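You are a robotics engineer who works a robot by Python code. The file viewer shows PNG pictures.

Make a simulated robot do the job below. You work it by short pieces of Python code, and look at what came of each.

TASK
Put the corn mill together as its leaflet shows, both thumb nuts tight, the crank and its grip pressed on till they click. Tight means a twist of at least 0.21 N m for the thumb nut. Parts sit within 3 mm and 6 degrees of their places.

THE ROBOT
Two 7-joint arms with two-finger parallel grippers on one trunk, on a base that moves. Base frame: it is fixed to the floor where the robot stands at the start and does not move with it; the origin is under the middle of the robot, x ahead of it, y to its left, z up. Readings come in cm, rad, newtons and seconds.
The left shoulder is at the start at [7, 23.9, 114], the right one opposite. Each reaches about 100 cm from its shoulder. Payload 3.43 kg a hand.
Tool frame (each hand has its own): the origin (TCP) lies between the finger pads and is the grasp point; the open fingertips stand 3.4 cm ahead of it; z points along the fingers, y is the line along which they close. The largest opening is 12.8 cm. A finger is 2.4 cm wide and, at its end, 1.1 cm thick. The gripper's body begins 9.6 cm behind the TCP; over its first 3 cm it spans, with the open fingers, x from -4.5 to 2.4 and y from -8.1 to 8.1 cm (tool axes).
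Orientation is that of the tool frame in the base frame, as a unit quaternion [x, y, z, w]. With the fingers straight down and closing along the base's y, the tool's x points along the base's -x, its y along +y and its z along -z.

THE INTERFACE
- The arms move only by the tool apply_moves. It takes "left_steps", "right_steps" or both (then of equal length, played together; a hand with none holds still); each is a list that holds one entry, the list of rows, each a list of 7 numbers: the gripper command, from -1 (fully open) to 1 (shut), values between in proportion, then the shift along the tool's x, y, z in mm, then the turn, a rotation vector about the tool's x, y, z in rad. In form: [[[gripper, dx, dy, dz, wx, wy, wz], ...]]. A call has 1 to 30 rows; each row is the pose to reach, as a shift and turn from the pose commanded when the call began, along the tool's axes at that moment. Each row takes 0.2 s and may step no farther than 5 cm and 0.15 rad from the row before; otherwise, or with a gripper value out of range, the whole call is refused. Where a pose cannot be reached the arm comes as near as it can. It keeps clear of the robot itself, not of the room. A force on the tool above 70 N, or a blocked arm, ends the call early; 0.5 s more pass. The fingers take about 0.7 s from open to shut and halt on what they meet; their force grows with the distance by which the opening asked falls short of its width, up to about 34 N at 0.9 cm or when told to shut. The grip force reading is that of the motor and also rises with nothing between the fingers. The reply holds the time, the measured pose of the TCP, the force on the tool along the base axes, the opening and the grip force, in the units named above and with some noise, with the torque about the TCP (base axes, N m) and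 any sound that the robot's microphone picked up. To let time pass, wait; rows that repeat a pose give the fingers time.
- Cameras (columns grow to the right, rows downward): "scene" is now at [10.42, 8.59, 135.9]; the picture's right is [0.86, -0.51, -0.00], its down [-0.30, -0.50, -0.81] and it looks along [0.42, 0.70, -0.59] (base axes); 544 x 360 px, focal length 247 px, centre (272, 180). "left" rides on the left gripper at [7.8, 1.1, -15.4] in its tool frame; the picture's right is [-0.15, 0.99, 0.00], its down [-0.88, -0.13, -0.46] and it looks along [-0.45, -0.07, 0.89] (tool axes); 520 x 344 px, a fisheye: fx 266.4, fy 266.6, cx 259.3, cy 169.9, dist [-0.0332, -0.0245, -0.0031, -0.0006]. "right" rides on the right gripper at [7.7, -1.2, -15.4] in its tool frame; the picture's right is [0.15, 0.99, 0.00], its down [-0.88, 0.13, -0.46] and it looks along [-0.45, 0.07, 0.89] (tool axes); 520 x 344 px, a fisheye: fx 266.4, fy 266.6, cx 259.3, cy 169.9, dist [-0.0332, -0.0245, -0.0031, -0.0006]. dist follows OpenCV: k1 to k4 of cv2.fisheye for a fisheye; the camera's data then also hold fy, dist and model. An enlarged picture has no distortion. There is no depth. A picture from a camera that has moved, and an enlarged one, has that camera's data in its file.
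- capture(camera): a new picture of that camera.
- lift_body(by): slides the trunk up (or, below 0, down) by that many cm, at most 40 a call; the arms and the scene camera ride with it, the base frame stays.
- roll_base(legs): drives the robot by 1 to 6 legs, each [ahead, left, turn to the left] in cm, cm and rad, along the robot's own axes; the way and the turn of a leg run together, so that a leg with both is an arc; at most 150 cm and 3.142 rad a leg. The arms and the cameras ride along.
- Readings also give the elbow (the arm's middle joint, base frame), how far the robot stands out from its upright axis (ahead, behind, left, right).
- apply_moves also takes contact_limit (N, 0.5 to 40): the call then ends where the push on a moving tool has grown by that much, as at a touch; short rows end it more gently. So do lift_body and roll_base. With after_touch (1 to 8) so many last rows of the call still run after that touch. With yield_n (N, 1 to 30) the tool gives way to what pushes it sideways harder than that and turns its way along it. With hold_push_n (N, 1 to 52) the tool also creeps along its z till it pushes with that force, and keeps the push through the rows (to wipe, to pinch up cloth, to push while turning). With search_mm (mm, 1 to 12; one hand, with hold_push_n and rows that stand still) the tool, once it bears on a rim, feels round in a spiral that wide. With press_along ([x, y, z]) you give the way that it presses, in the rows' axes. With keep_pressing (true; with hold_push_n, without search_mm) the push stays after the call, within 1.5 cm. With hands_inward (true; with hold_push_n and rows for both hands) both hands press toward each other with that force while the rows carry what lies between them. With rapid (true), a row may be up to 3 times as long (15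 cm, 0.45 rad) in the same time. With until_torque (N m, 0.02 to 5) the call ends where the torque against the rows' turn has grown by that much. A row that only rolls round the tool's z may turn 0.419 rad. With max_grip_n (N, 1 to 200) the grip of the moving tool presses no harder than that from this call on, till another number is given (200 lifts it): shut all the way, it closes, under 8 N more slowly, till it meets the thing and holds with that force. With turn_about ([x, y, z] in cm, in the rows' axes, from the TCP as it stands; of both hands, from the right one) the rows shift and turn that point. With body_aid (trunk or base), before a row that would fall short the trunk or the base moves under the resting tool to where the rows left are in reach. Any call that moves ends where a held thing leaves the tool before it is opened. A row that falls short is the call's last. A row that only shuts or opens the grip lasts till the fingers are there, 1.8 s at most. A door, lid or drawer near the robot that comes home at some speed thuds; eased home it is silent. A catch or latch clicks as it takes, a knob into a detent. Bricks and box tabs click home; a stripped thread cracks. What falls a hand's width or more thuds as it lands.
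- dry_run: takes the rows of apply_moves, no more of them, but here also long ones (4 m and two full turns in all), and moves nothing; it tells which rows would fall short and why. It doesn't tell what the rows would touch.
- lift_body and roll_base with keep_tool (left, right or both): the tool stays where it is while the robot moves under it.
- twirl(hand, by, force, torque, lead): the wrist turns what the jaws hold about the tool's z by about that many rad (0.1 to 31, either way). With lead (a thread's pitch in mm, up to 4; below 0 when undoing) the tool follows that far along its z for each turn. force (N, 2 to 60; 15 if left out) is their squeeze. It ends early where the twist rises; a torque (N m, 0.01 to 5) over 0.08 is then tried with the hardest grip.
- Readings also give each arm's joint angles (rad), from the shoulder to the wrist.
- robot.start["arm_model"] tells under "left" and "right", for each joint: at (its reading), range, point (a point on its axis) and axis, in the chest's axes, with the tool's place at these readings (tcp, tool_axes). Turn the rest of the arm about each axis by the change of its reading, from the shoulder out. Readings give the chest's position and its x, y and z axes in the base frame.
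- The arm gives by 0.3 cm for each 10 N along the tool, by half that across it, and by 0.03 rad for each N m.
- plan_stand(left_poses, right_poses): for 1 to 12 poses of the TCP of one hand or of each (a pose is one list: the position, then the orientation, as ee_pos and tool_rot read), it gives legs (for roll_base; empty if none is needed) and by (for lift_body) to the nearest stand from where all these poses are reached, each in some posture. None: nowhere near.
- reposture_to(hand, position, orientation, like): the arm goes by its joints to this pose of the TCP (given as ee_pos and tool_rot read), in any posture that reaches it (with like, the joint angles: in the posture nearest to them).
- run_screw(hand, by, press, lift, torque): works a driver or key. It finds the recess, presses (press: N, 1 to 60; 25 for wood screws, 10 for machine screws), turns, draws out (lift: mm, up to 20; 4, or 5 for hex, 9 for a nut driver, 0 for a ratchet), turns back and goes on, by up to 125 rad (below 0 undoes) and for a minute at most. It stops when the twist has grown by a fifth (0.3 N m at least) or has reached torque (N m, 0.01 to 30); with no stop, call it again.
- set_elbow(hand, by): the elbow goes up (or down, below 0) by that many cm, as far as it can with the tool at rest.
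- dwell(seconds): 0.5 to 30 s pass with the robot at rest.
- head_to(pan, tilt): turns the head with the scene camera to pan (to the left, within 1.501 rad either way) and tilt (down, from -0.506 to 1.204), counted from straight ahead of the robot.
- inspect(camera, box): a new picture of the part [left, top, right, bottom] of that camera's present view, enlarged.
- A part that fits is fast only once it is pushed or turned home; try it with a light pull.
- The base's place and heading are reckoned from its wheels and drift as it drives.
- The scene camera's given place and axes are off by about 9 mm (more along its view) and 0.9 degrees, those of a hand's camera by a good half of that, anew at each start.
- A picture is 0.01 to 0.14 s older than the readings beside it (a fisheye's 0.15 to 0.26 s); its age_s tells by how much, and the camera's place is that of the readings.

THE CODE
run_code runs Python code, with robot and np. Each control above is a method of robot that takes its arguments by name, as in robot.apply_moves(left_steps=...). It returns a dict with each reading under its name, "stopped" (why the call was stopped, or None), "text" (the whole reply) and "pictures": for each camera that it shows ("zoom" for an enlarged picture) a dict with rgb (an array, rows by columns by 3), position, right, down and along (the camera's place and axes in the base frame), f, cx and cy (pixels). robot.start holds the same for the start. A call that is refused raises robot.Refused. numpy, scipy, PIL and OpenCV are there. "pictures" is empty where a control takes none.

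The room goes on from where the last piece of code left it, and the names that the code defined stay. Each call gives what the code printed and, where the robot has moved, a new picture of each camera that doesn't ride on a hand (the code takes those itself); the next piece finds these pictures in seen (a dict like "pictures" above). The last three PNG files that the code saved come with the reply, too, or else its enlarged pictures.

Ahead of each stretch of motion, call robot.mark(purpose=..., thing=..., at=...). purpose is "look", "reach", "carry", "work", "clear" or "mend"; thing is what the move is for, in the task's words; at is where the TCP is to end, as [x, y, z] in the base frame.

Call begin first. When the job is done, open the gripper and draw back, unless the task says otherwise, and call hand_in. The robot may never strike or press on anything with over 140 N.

Request:
begin()

```text
The code runs in /workdir/runs/start0.
time_s: 0.0
left_ee_pos: [7.85, 57.14, 118.37]
left_tool_rot: [0.0, 1.0, -0.001, -0.001]
left_contact_force: [-0.2, 0.2, -0.1]
left_torque: [-0.02, 0.0, 0.0]
left_gripper_width: 12.8
left_gripper_force: 0.0
left_joint angles: [2.222, 0.347, 0.85, 2.136, 0.826, 1.58, 0.426]
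left_elbow: [37.11, 40.93, 139.33]
right_ee_pos: [36.19, 1.94, 119.8]
right_tool_rot: [0.0, 1.0, -0.001, 0.0]
right_contact_force: [-0.9, -0.2, 0.4]
right_torque: [0.02, 0.03, 0.01]
right_gripper_width: 12.8
right_gripper_force: 0.1
right_joint angles: [2.358, 0.265, -1.557, 1.962, -0.785, 1.491, -1.473]
right_elbow: [36.91, -31.99, 143.86]
trunk travel left (down, up): [-62.0, 32.0]
robot x, y, heading: [0.07, 0.04, -0.003]
stands out: [45.5, 29.9, 65.2, 37.7]
chest position: [0.45, 0.2, 114.05]
chest axes: [[1.0, 0.0, -0.0028], [0.0, 1.0, -0.0013], [0.0028, 0.0013, 1.0]]
head pan, tilt: [1.031, 0.625]
at 0 s; pictures: scene
```

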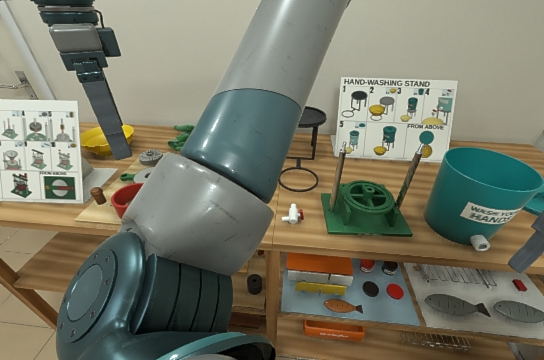

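```python
print(robot.start.keys())
print(robot.start['text'])
print(robot.start['arm_model'])
p=robot.start['pictures']['scene']
print({k:v for k,v in p.items() if k!='rgb'})
r=robot.inspect(camera='scene',box=[0,95,100,210])
print(r['text'])
from PIL import Image
def sv(p,name,scale=1):
    im=Image.fromarray(p['rgb'])
    if scale!=1: im=im.resize((int(im.width*scale),int(im.height*scale)),Image.LANCZOS)
    im.save(name)
sv(r['pictures']['zoom'],'z1.png')
r=robot.capture(camera='left'); sv(r['pictures']['left'],'l.png',2)
r=robot.capture(camera='right'); sv(r['pictures']['right'],'r.png',2)
```

```text
dict_keys(['stopped', 'text', 'time_s', 'left_ee_pos', 'left_tool_rot', 'left_contact_force', 'left_torque', 'left_gripper_width', 'left_gripper_force', 'left_joint angles', 'left_elbow', 'right_ee_pos', 'right_tool_rot', 'right_contact_force', 'right_torque', 'right_gripper_width', 'right_gripper_force', 'right_joint angles', 'right_elbow', 'trunk travel left (down, up)', 'robot x, y, heading', 'stands out', 'chest position', 'chest axes', 'head pan, tilt', 'pictures', 'arm_model'])
time_s: 0.0
left_ee_pos: [7.85, 57.14, 118.37]
left_tool_rot: [0.0, 1.0, -0.001, -0.001]
left_contact_force: [-0.2, 0.2, -0.1]
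left_torque: [-0.02, 0.0, 0.0]
left_gripper_width: 12.8
left_gripper_force: 0.0
left_joint angles: [2.222, 0.347, 0.85, 2.136, 0.826, 1.58, 0.426]
left_elbow: [37.11, 40.93, 139.33]
right_ee_pos: [36.19, 1.94, 119.8]
right_tool_rot: [0.0, 1.0, -0.001, 0.0]
right_contact_force: [-0.9, -0.2, 0.4]
right_torque: [0.02, 0.03, 0.01]
right_gripper_width: 12.8
right_gripper_force: 0.1
right_joint angles: [2.358, 0.265, -1.557, 1.962, -0.785, 1.491, -1.473]
right_elbow: [36.91, -31.99, 143.86]
trunk travel left (down, up): [-62.0, 32.0]
robot x, y, heading: [0.07, 0.04, -0.003]
stands out: [45.5, 29.9, 65.2, 37.7]
chest position: [0.45, 0.2, 114.05]
chest axes: [[1.0, 0.0, -0.0028], [0.0, 1.0, -0.0013], [0.0028, 0.0013, 1.0]]
head pan, tilt: [1.031, 0.625]
{'left': {'at': [2.22128, 0.34802, 0.84998, 2.13628, 0.82554, 1.57952, 0.42638], 'range': [[-1.15192, 2.96706], [-0.40143, 2.56563], [-2.56563, 2.56563], [0.03491, 2.51327], [-2.86234, 2.86234], [-2.00713, 2.00713], [-3.00197, 3.00197]], 'point': [[6.68, 16.18, 0.08], [6.68, 23.79, 0.09], [16.27, 28.16, 7.44], [36.68, 40.67, 25.79], [27.88, 47.3, 28.07], [7.04, 56.76, 28.19], [7.06, 56.77, 22.69]], 'axis': [[0.0, -1.0, -0.0013], [-0.6078, -0.0011, 0.7941], [-0.7465, -0.3403, -0.5719], [-0.278, -0.6214, 0.7325], [0.9105, -0.4135, -0.0053], [-0.4136, -0.9105, -0.0035], [-0.0045, -0.0018, 1.0]], 'slides': [False, False, False, False, False, False, False], 'tcp': [7.14, 56.8, 4.59], 'tool_axes': [[-1.0, 0.0, -0.0045], [0.0, 1.0, 0.0018], [0.0045, 0.0018, -1.0]]}, 'right': {'at': [2.35759, 0.26529, -1.55753, 1.96175, -0.78575, 1.49034, -1.47271], 'range': [[-1.15192, 2.96706], [-0.40143, 2.56563], [-2.56563, 2.56563], [0.03491, 2.51327], [-2.86234, 2.86234], [-2.00713, 2.00713], [-3.00197, 3.00197]], 'point': [[6.68, -16.48, 0.03],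 [6.68, -24.1, 0.02], [15.41, -27.48, 8.82], [36.36, -32.22, 30.0], [37.59, -21.13, 31.46], [35.37, 1.58, 29.65], [35.39, 1.59, 24.15]], 'axis': [[0.0, -1.0, -0.0013], [0.7101, 0.001, -0.7041], [0.6795, -0.2631, 0.6849], [-0.7124, -0.0137, 0.7016], [-0.097, 0.9921, -0.0791], [-0.9952, -0.0977, -0.005], [0.0048, 0.0018, -1.0]], 'slides': [False, False, False, False, False, False, False], 'tcp': [35.48, 1.62, 6.05], 'tool_axes': [[-1.0, 0.0002, -0.0048], [0.0002, 1.0, 0.0018], [0.0048, 0.0018, -1.0]]}}
{'position': array([ 10.42,   8.59, 135.9 ]), 'right': array([ 0.8578, -0.514 , -0.0017]), 'down': array([-0.3028, -0.5026, -0.8098]), 'along': array([ 0.4154,  0.6952, -0.5867]), 'f': 247.1, 'cx': 272.0, 'cy': 180.0, 'age_s': 0.016}
3.13 times; it has an f, cx and cy of its own
at 0 s; pictures: z1.png, l.png, r.png
```

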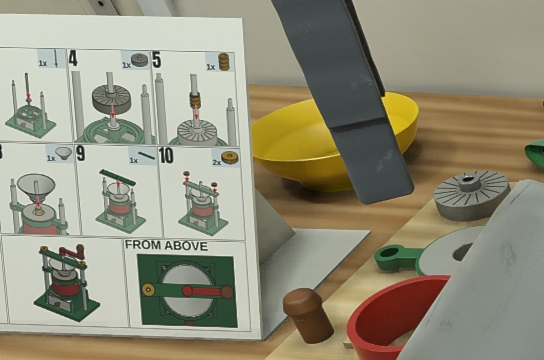

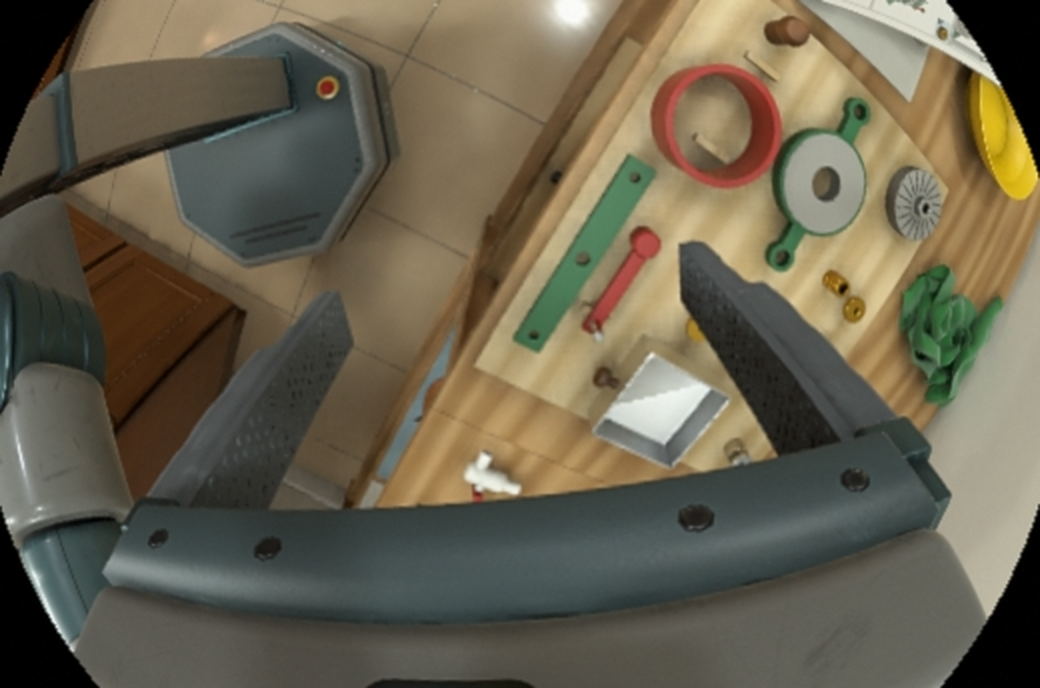

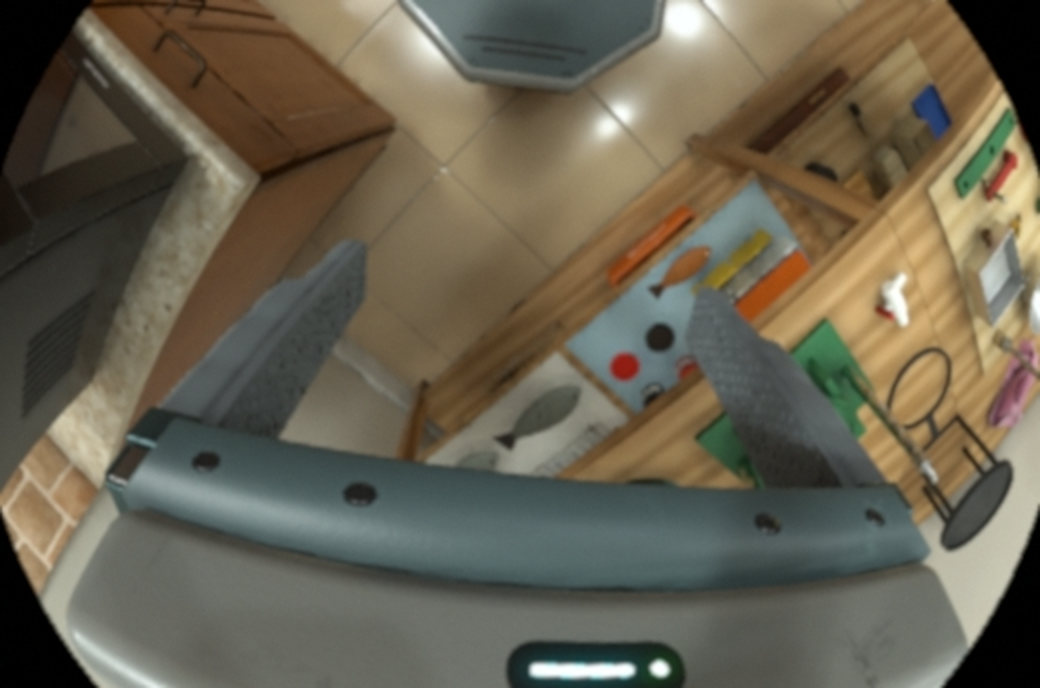

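```python
robot.mark(purpose='look',thing='leaflet',at=[7.85,57.14,118.37])
r=robot.head_to(pan=1.5,tilt=0.55)
print(r['text'])
r=robot.capture(camera='scene'); S1=r['pictures']['scene']; sv(S1,'s.png',2)
print({k:v for k,v in S1.items() if k!='rgb'})
```

```text
time_s: 1.3
left_ee_pos: [7.86, 57.16, 118.36]
left_tool_rot: [0.0, 1.0, -0.001, -0.001]
left_contact_force: [0.1, 0.6, -0.1]
left_torque: [0.01, 0.01, -0.01]
left_gripper_width: 12.8
left_gripper_force: 0.2
left_joint angles: [2.22, 0.349, 0.852, 2.135, 0.826, 1.58, 0.428]
left_elbow: [37.11, 40.93, 139.33]
right_ee_pos: [36.23, 1.9, 119.77]
right_tool_rot: [0.0, 1.0, -0.001, -0.001]
right_contact_force: [0.4, -0.2, -0.4]
right_torque: [0.04, 0.02, -0.02]
right_gripper_width: 12.8
right_gripper_force: 0.0
right_joint angles: [2.358, 0.265, -1.557, 1.96, -0.785, 1.492, -1.475]
right_elbow: [36.64, -32.24, 143.94]
trunk travel left (down, up): [-62.0, 32.0]
robot x, y, heading: [0.07, 0.04, -0.003]
stands out: [45.5, 29.9, 65.3, 37.8]
chest position: [0.45, 0.2, 114.05]
chest axes: [[1.0, 0.0, -0.0028], [0.0, 1.0, -0.0013], [0.0028, 0.0013, 1.0]]
head pan, tilt: [1.497, 0.55]
{'position': array([  6.11,  10.22, 136.64]), 'right': array([ 0.9974, -0.0725, -0.0027]), 'down': array([-0.0403, -0.5226, -0.8516]), 'along': array([ 0.0603,  0.8495, -0.5241]), 'f': 247.1, 'cx': 272.0, 'cy': 180.0, 'age_s': 0.022}
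at 1 s; pictures: scene, s.png
```

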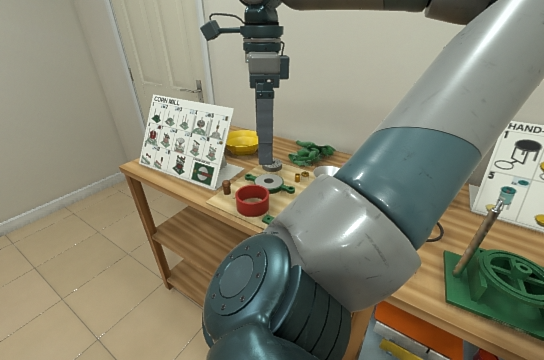

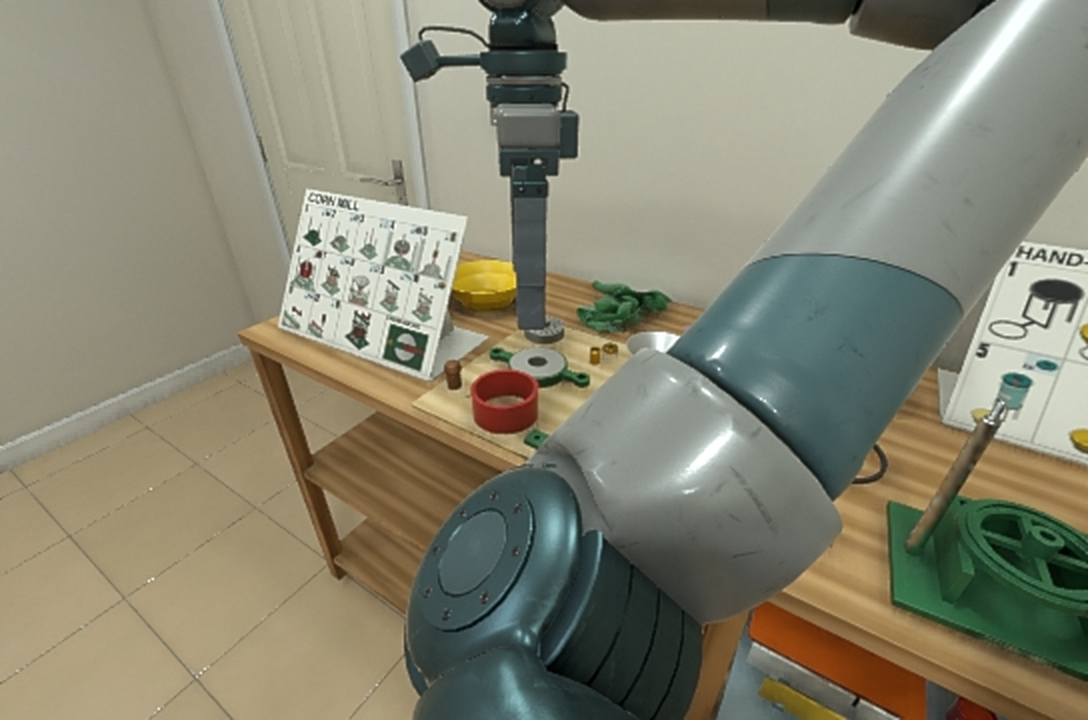

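```python
def zoom(cam,box,name,scale=2):
    r=robot.inspect(camera=cam,box=[float(b) for b in box]); p=r['pictures']['zoom']; sv(p,name,scale); return p
zoom('scene',[135,90,240,195],'z1.png')
zoom('scene',[142,98,202,138],'z2.png')
zoom('scene',[180,104,240,144],'z3.png');
```

```text
at 1 s; pictures: z1.png, z2.png, z3.png
```

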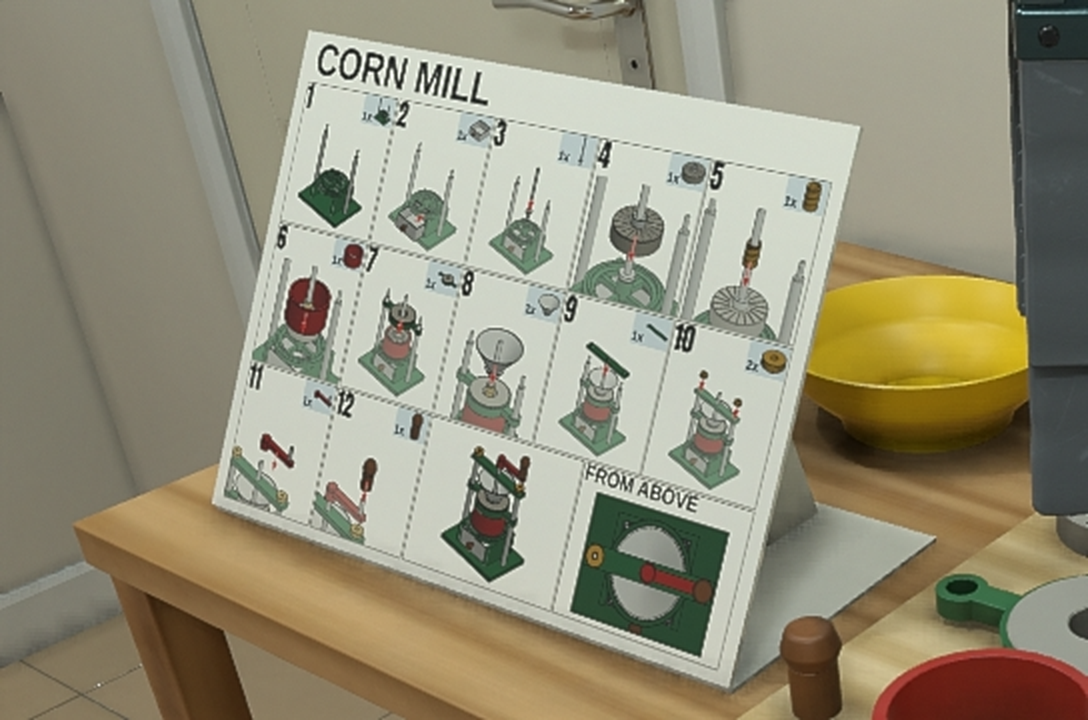

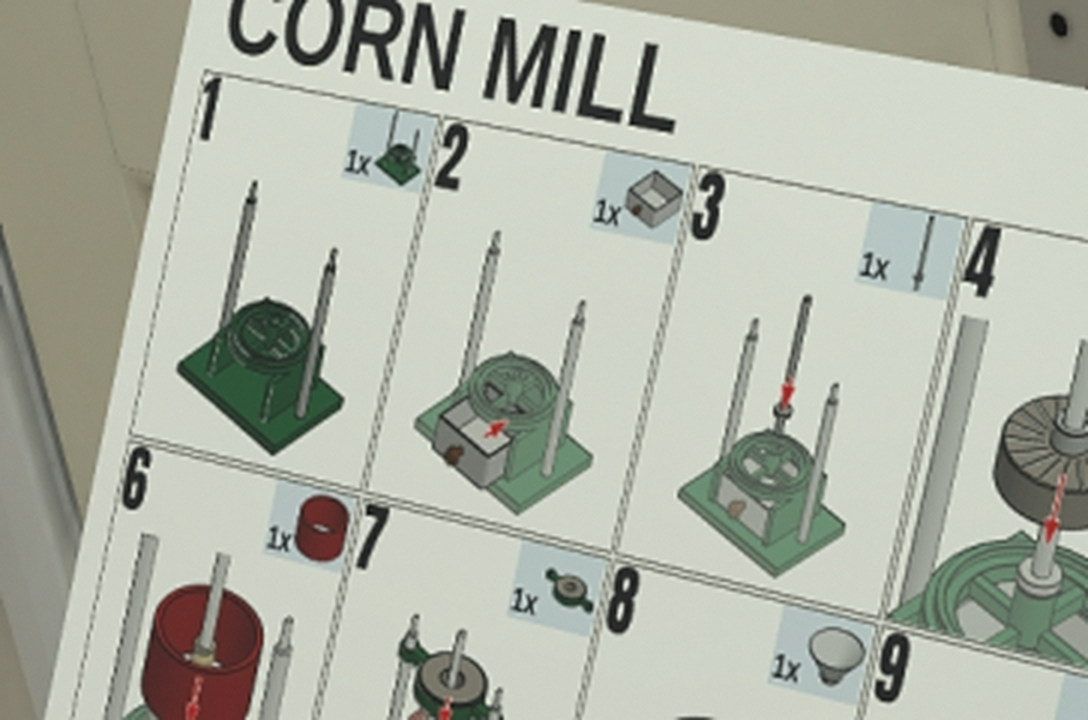

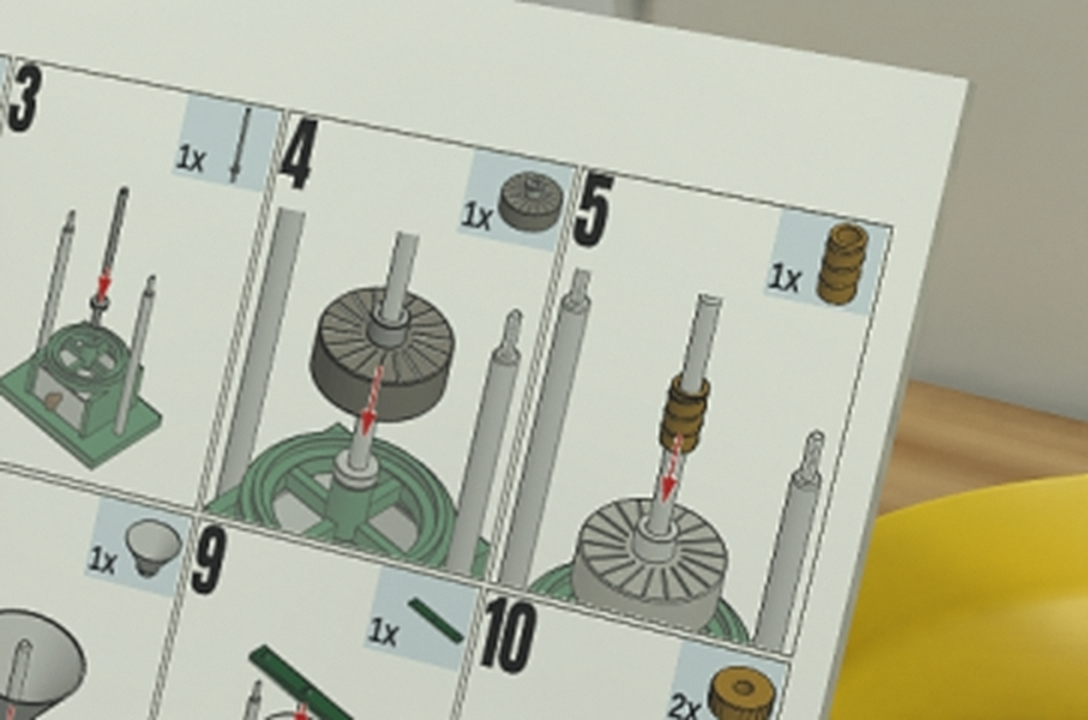

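```python
zoom('scene',[138,118,198,158],'z1.png')
zoom('scene',[172,128,232,168],'z2.png')
zoom('scene',[137,142,197,182],'z3.png');
```

```text
at 1 s; pictures: z1.png, z2.png, z3.png
```

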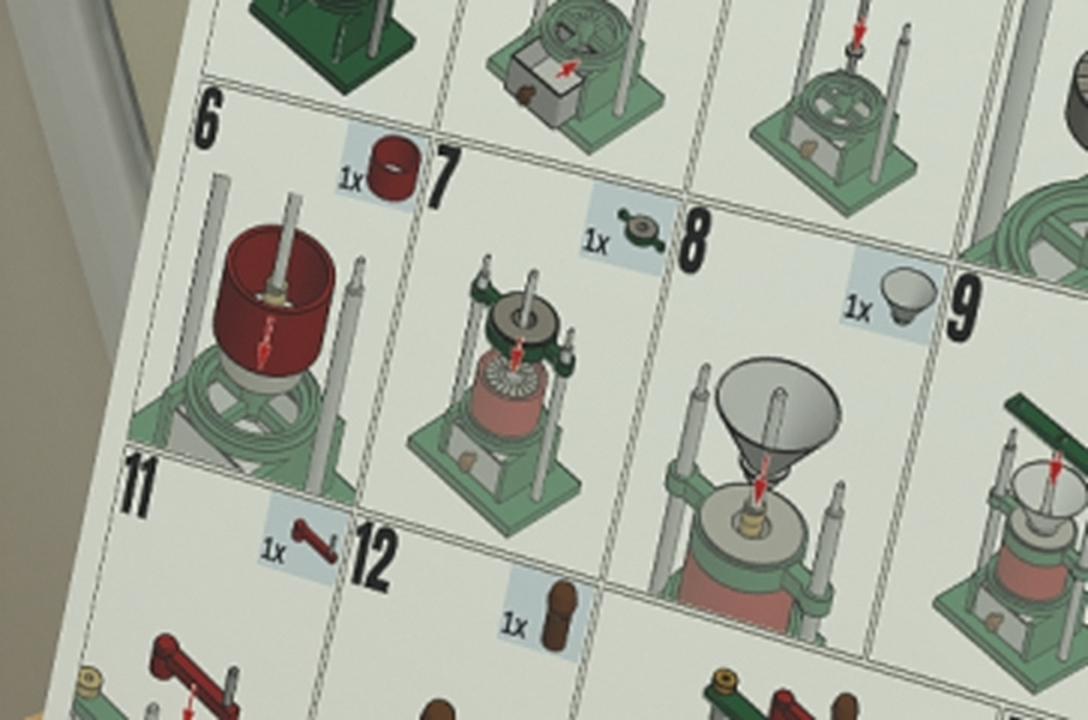

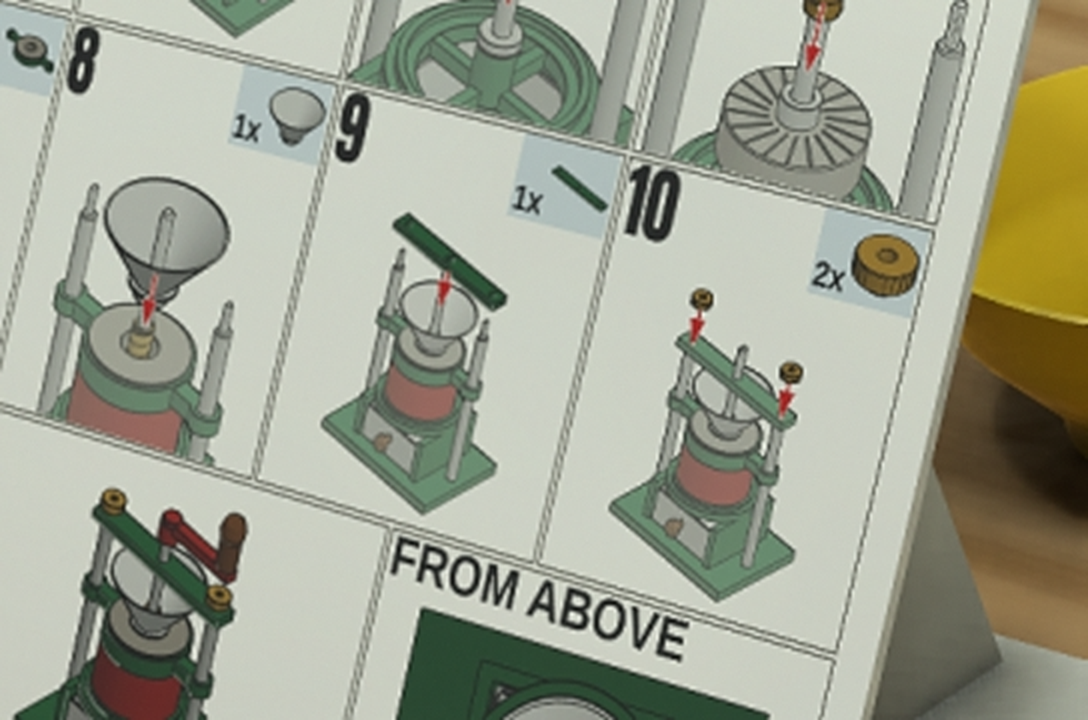

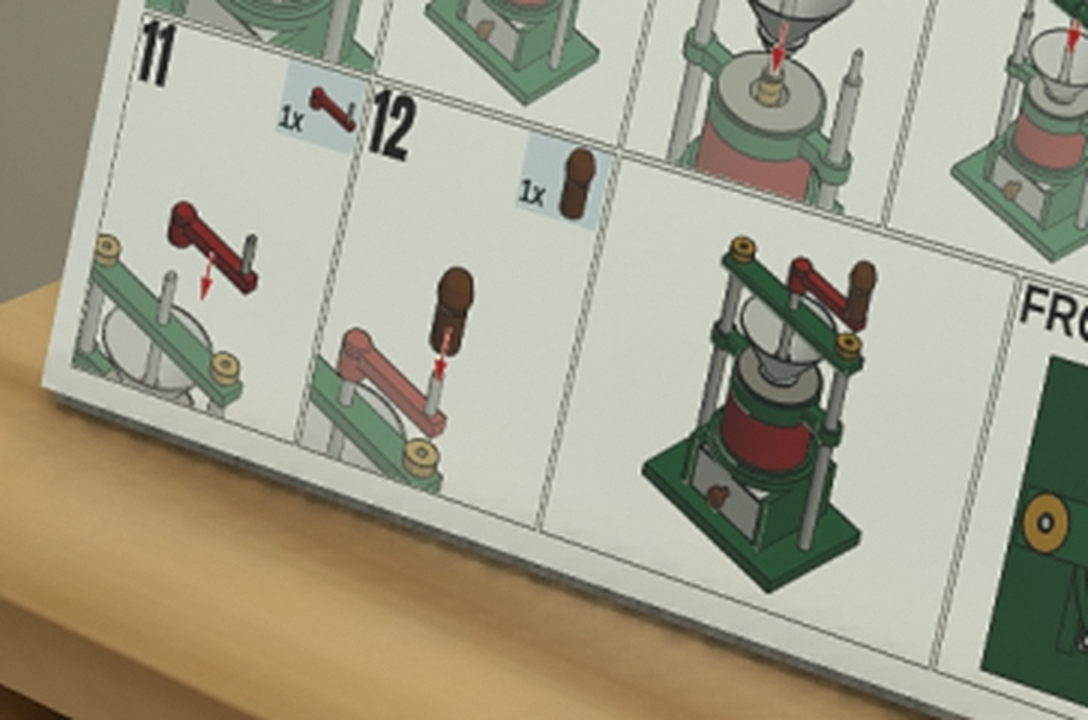

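```python
L0=robot.capture(camera='left')['pictures']['left']
print({k:v for k,v in L0.items() if k!='rgb'})
LZ1=zoom('left',[310,0,490,120],'z1.png')
LZ2=zoom('left',[230,70,410,190],'z2.png')
LZ3=zoom('left',[280,125,460,245],'z3.png');
print({k:v for k,v in LZ1.items() if k!='rgb'})
```

```text
{'position': array([  0.17,  58.41, 133.62]), 'right': array([ 0.1464,  0.9892, -0.0023]), 'down': array([ 0.8811, -0.1293,  0.4549]), 'along': array([ 0.4497, -0.0686, -0.8905]), 'f': 266.4, 'cx': 259.3, 'cy': 169.9, 'fy': 266.6, 'dist': array([-0.0332, -0.0245, -0.0031, -0.0006]), 'model': 'fisheye', 'age_s': 0.209}
{'position': array([  0.17,  58.41, 133.62]), 'right': array([ 0.1464,  0.9892, -0.0023]), 'down': array([ 0.8811, -0.1293,  0.4549]), 'along': array([ 0.4497, -0.0686, -0.8905]), 'f': 266.4, 'cx': -51.4, 'cy': 571.1, 'age_s': 0.209}
at 1 s; pictures: z1.png, z2.png, z3.png
```

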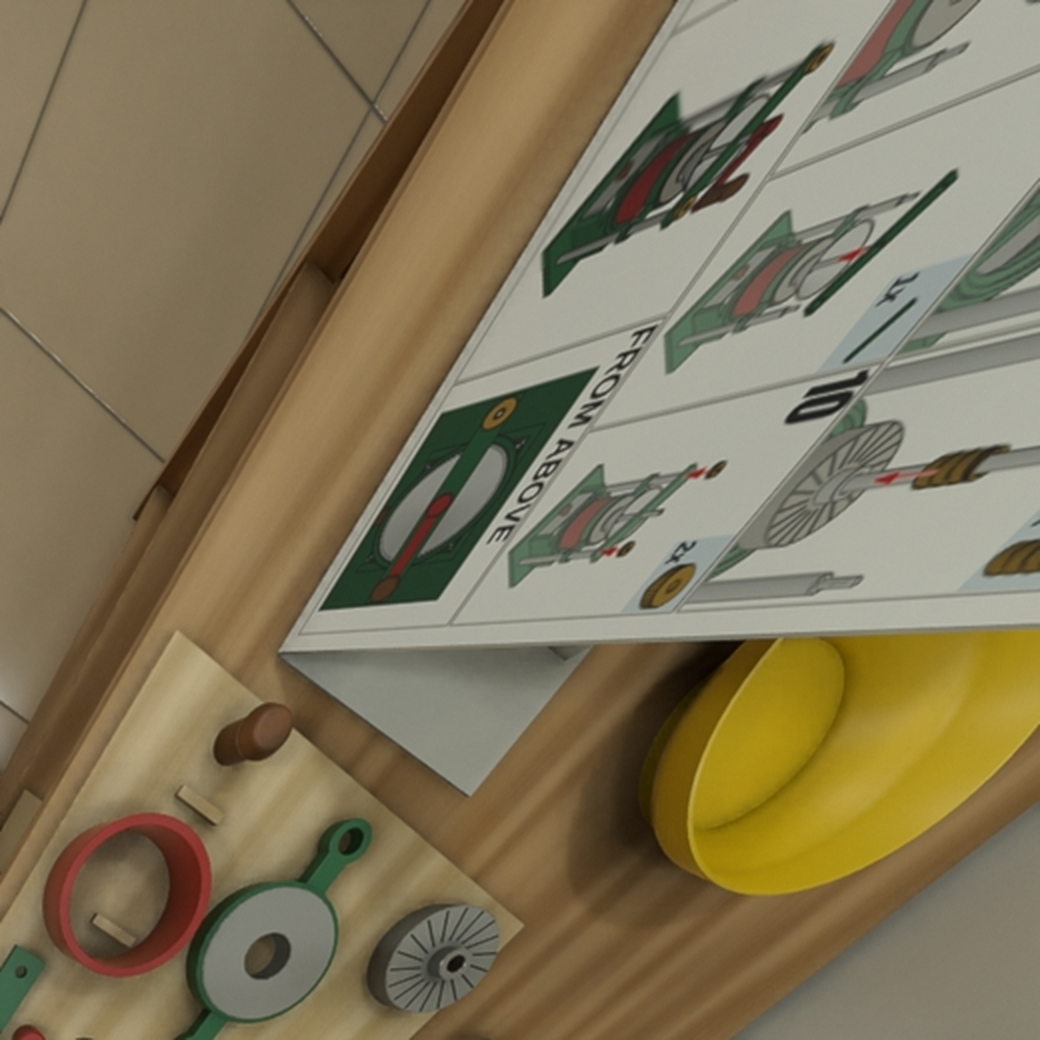

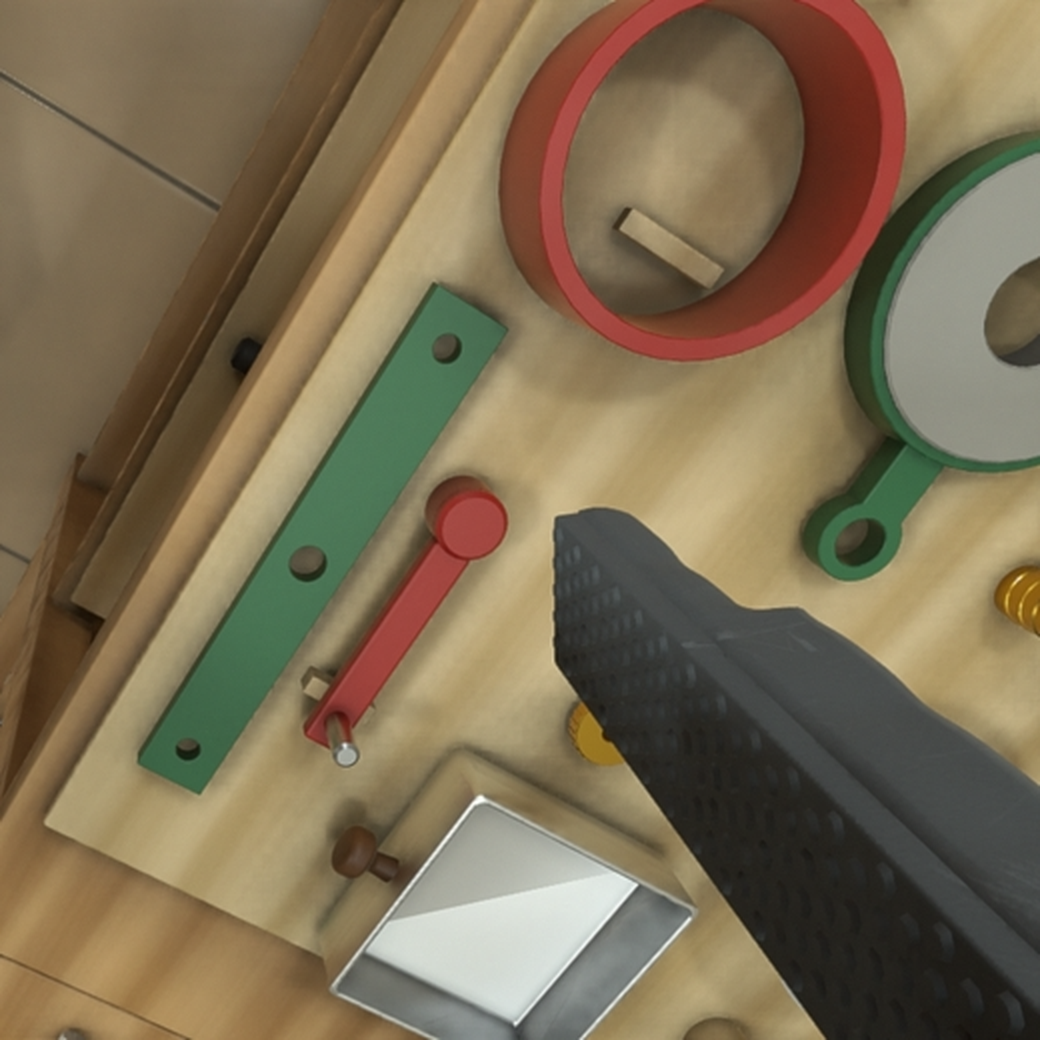

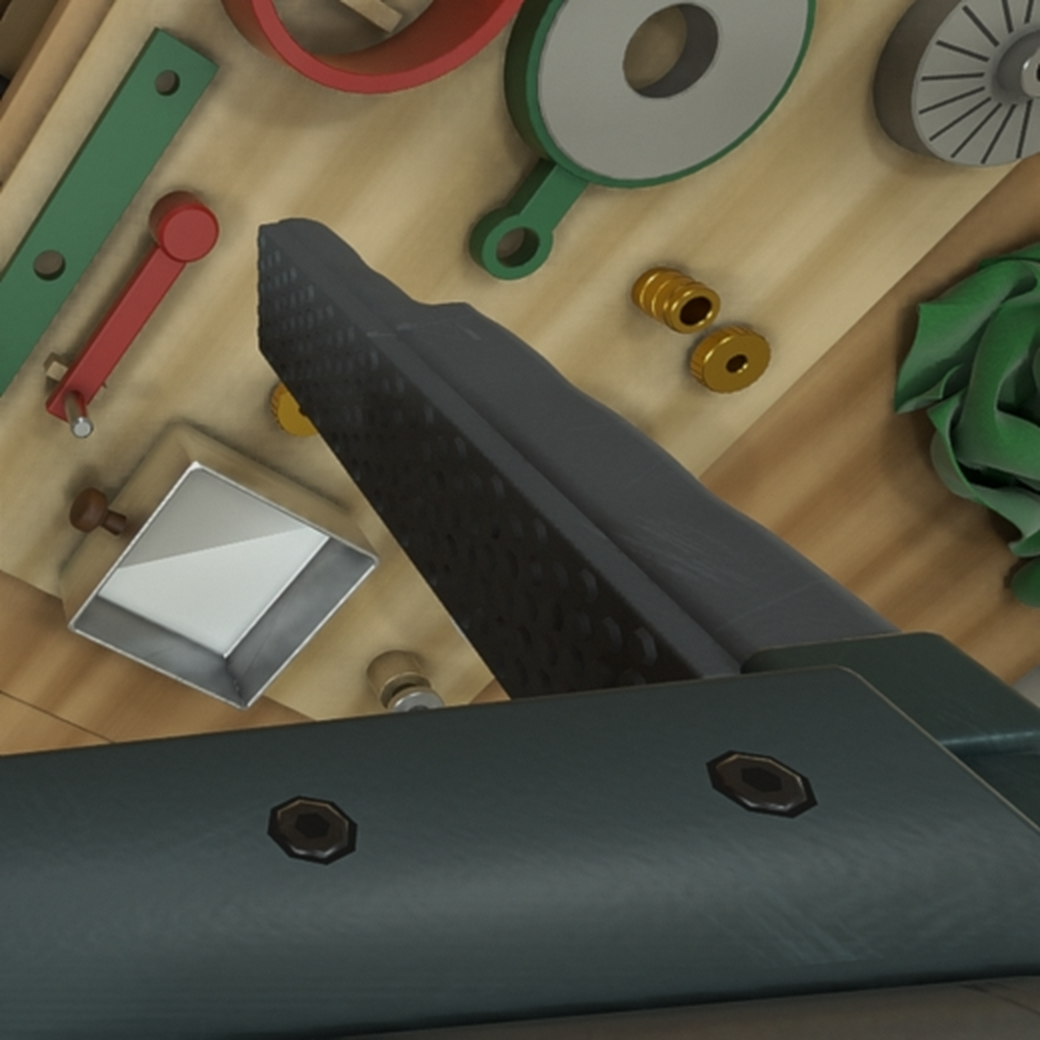

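```python
import cv2
from scipy.spatial.transform import Rotation as Rot
S0=robot.start['pictures']['scene']
def camR(p): return np.stack([p['right'],p['down'],p['along']],1)
def ray(p,u,v,scale=1):
    u=(u+0.5)/scale-0.5 if scale!=1 else u; v=(v+0.5)/scale-0.5 if scale!=1 else v
    if p.get('model')=='fisheye':
        K=np.array([[p['f'],0,p['cx']],[0,p['fy'],p['cy']],[0,0,1.]])
        q=cv2.fisheye.undistortPoints(np.array([[[u,v]]],float),K,np.array(p['dist'],float))[0,0]
        d=np.array([q[0],q[1],1.])
    else:
        d=np.array([(u-p['cx'])/p['f'],(v-p['cy'])/p.get('fy',p['f']),1.])
    d=camR(p)@d
    return np.array(p['position'],float), d/np.linalg.norm(d)
def onz(p,u,v,z,scale=1):
    o,d=ray(p,u,v,scale); return o+d*(z-o[2])/d[2]
def tri(rays):
    A=np.zeros((3,3));b=np.zeros(3)
    for o,d in rays:
        M=np.eye(3)-np.outer(d,d);A+=M;b+=M@o
    x=np.linalg.solve(A,b)
    return x,[round(float(np.linalg.norm(np.cross(x-o,d))),2) for o,d in rays]
def proj(p,X,scale=1):
    c=camR(p).T@(np.array(X,float)-p['position'])
    if p.get('model')=='fisheye':
        K=np.array([[p['f'],0,p['cx']],[0,p['fy'],p['cy']],[0,0,1.]])
        q=cv2.fisheye.distortPoints(np.array([[[c[0]/c[2],c[1]/c[2]]]]),K,np.array(p['dist'],float))[0,0]
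    else: q=np.array([p['cx']+p['f']*c[0]/c[2],p['cy']+p.get('fy',p['f'])*c[1]/c[2]])
    return (q+0.5)*scale-0.5
np.set_printoptions(precision=2,suppress=True)
# board corner near the leaflet front
print(tri([ray(S1,412,406,2),ray(LZ1,177,631,2)]))
print('leaflet corner',tri([ray(S1,431,380,2),ray(LZ1,280,654,2)]))
print('grip top',tri([ray(S1,453,362,2),ray(LZ1,272,722,2)]))
zoom('scene',[180,155,230,190],'z1.png')
zoom('scene',[430,185,544,330],'z2.png')
zoom('scene',[215,140,345,230],'z3.png');
```

```text
(array([-11.37,  78.85,  86.31]), [0.15, 0.15])
leaflet corner (array([-8.93, 85.39, 87.11]), [0.1, 0.1])
grip top (array([-4.42, 82.29, 92.61]), [0.11, 0.11])
at 1 s; pictures: z1.png, z2.png, z3.png
```

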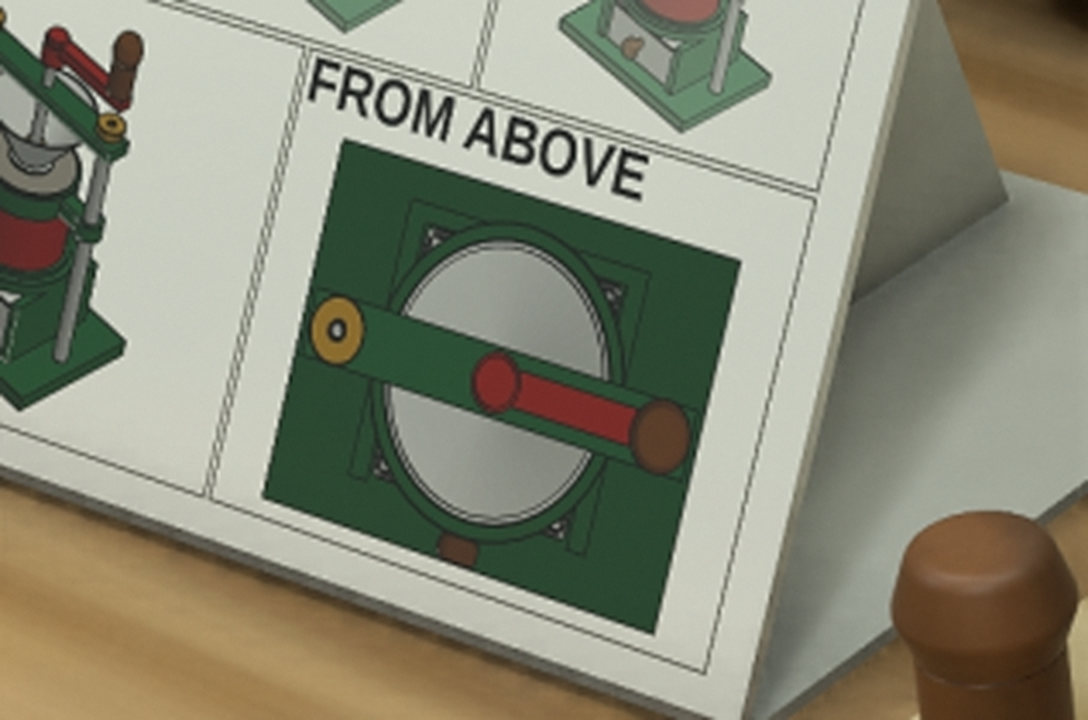

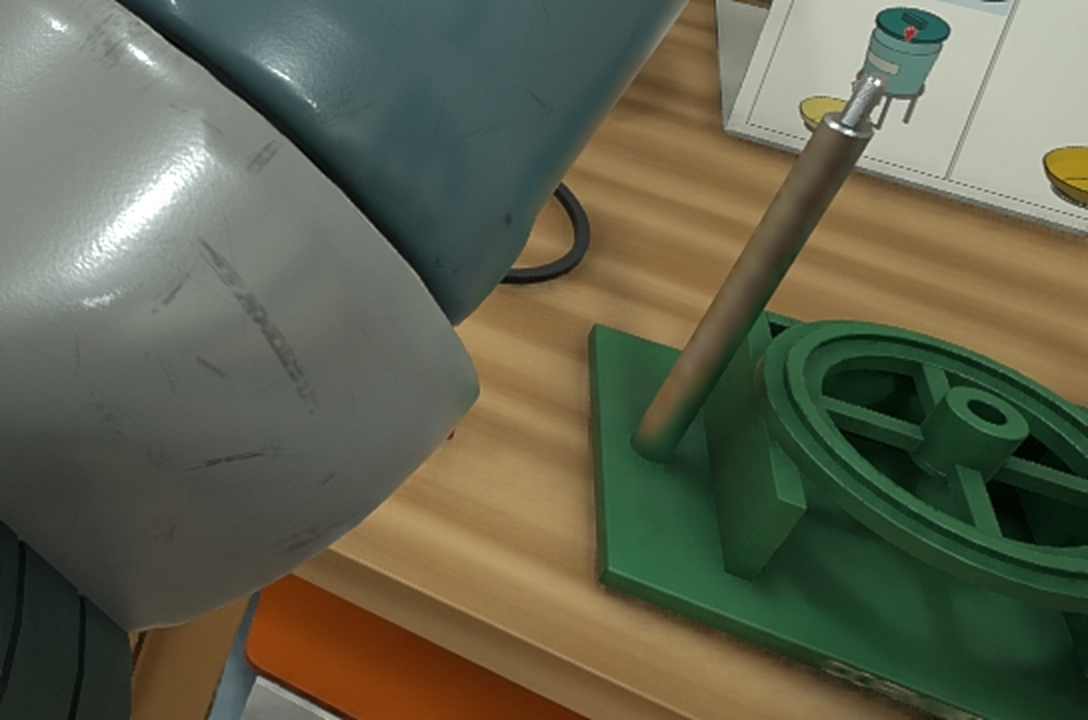

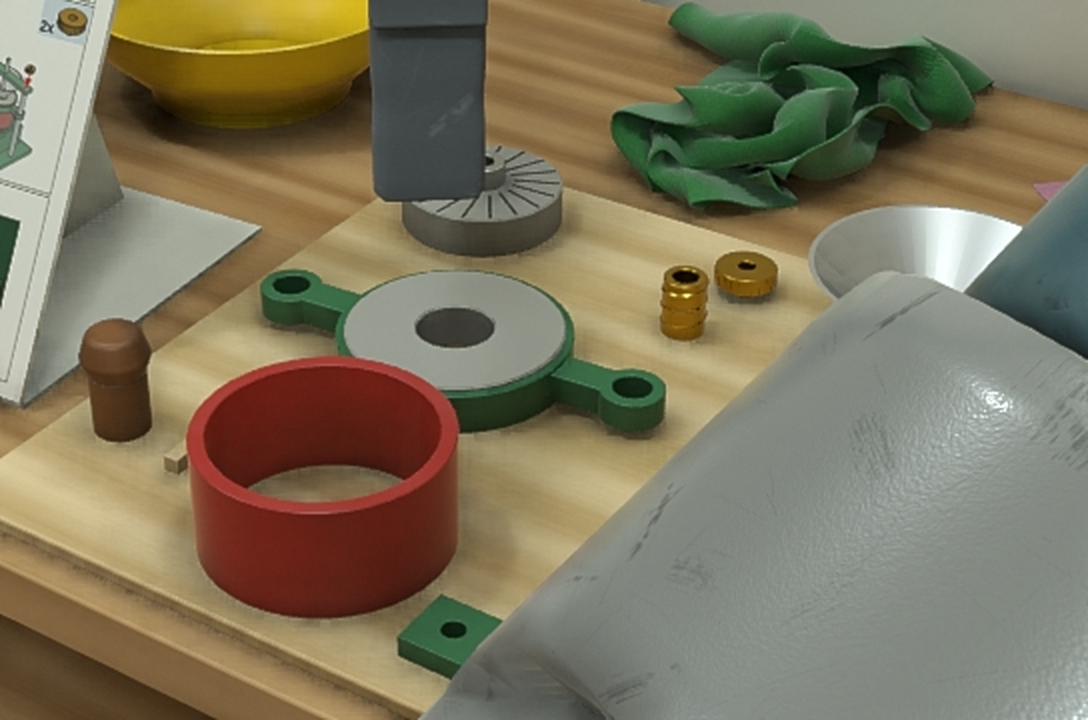

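```python
R0=robot.capture(camera='right')['pictures']['right']
def projN(p,X):
    c=(X-p['position'])@camR(p)
    x=c[:,0]/np.maximum(c[:,2],1e-3);y=c[:,1]/np.maximum(c[:,2],1e-3)
    if p.get('model')=='fisheye':
        r=np.hypot(x,y);th=np.arctan(r);k=p['dist'];td=th*(1+k[0]*th**2+k[1]*th**4+k[2]*th**6+k[3]*th**8)
        s=td/np.maximum(r,1e-9);x=x*s;y=y*s
        x[th>1.25]=99
    u=p['cx']+p['f']*x;v=p['cy']+p.get('fy',p['f'])*y
    u[c[:,2]<=0]=-99
    return u,v
def ortho(p,z,x0,x1,y0,y1,res=8,grid=10):
    # picture: up=+x, left=+y
    xs=np.arange(x1,x0,-1/res);ys=np.arange(y1,y0,-1/res)
    XX,YY=np.meshgrid(xs,ys,indexing='ij')
    u,v=projN(p,np.stack([XX.ravel(),YY.ravel(),np.full(XX.size,z)],1))
    im=cv2.remap(p['rgb'],u.reshape(XX.shape).astype(np.float32),v.reshape(XX.shape).astype(np.float32),cv2.INTER_CUBIC)
    if grid:
        for gx in np.arange(np.ceil(x0/grid)*grid,x1,grid):
            r=int((x1-gx)*res);cv2.line(im,(0,r),(im.shape[1],r),(255,255,255),1);cv2.putText(im,'x%g'%gx,(2,r-2),0,0.4,(0,0,255),1)
        for gy in np.arange(np.ceil(y0/grid)*grid,y1,grid):
            c=int((y1-gy)*res);cv2.line(im,(c,0),(c,im.shape[0]),(255,255,255),1);cv2.putText(im,'y%g'%gy,(c+2,12),0,0.4,(0,0,255),1)
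    return im
Image.fromarray(ortho(S0,86,-30,100,-10,120,7)).save('o1.png')
Image.fromarray(ortho(L0,86,-30,100,-10,120,7)).save('o2.png')
Image.fromarray(np.hstack([ortho(R0,0,-80,120,-100,100,3,20),ortho(L0,0,-80,120,-100,100,3,20)])).save('o3.png')
```

```text
at 1 s; pictures: o1.png, o2.png, o3.png
```

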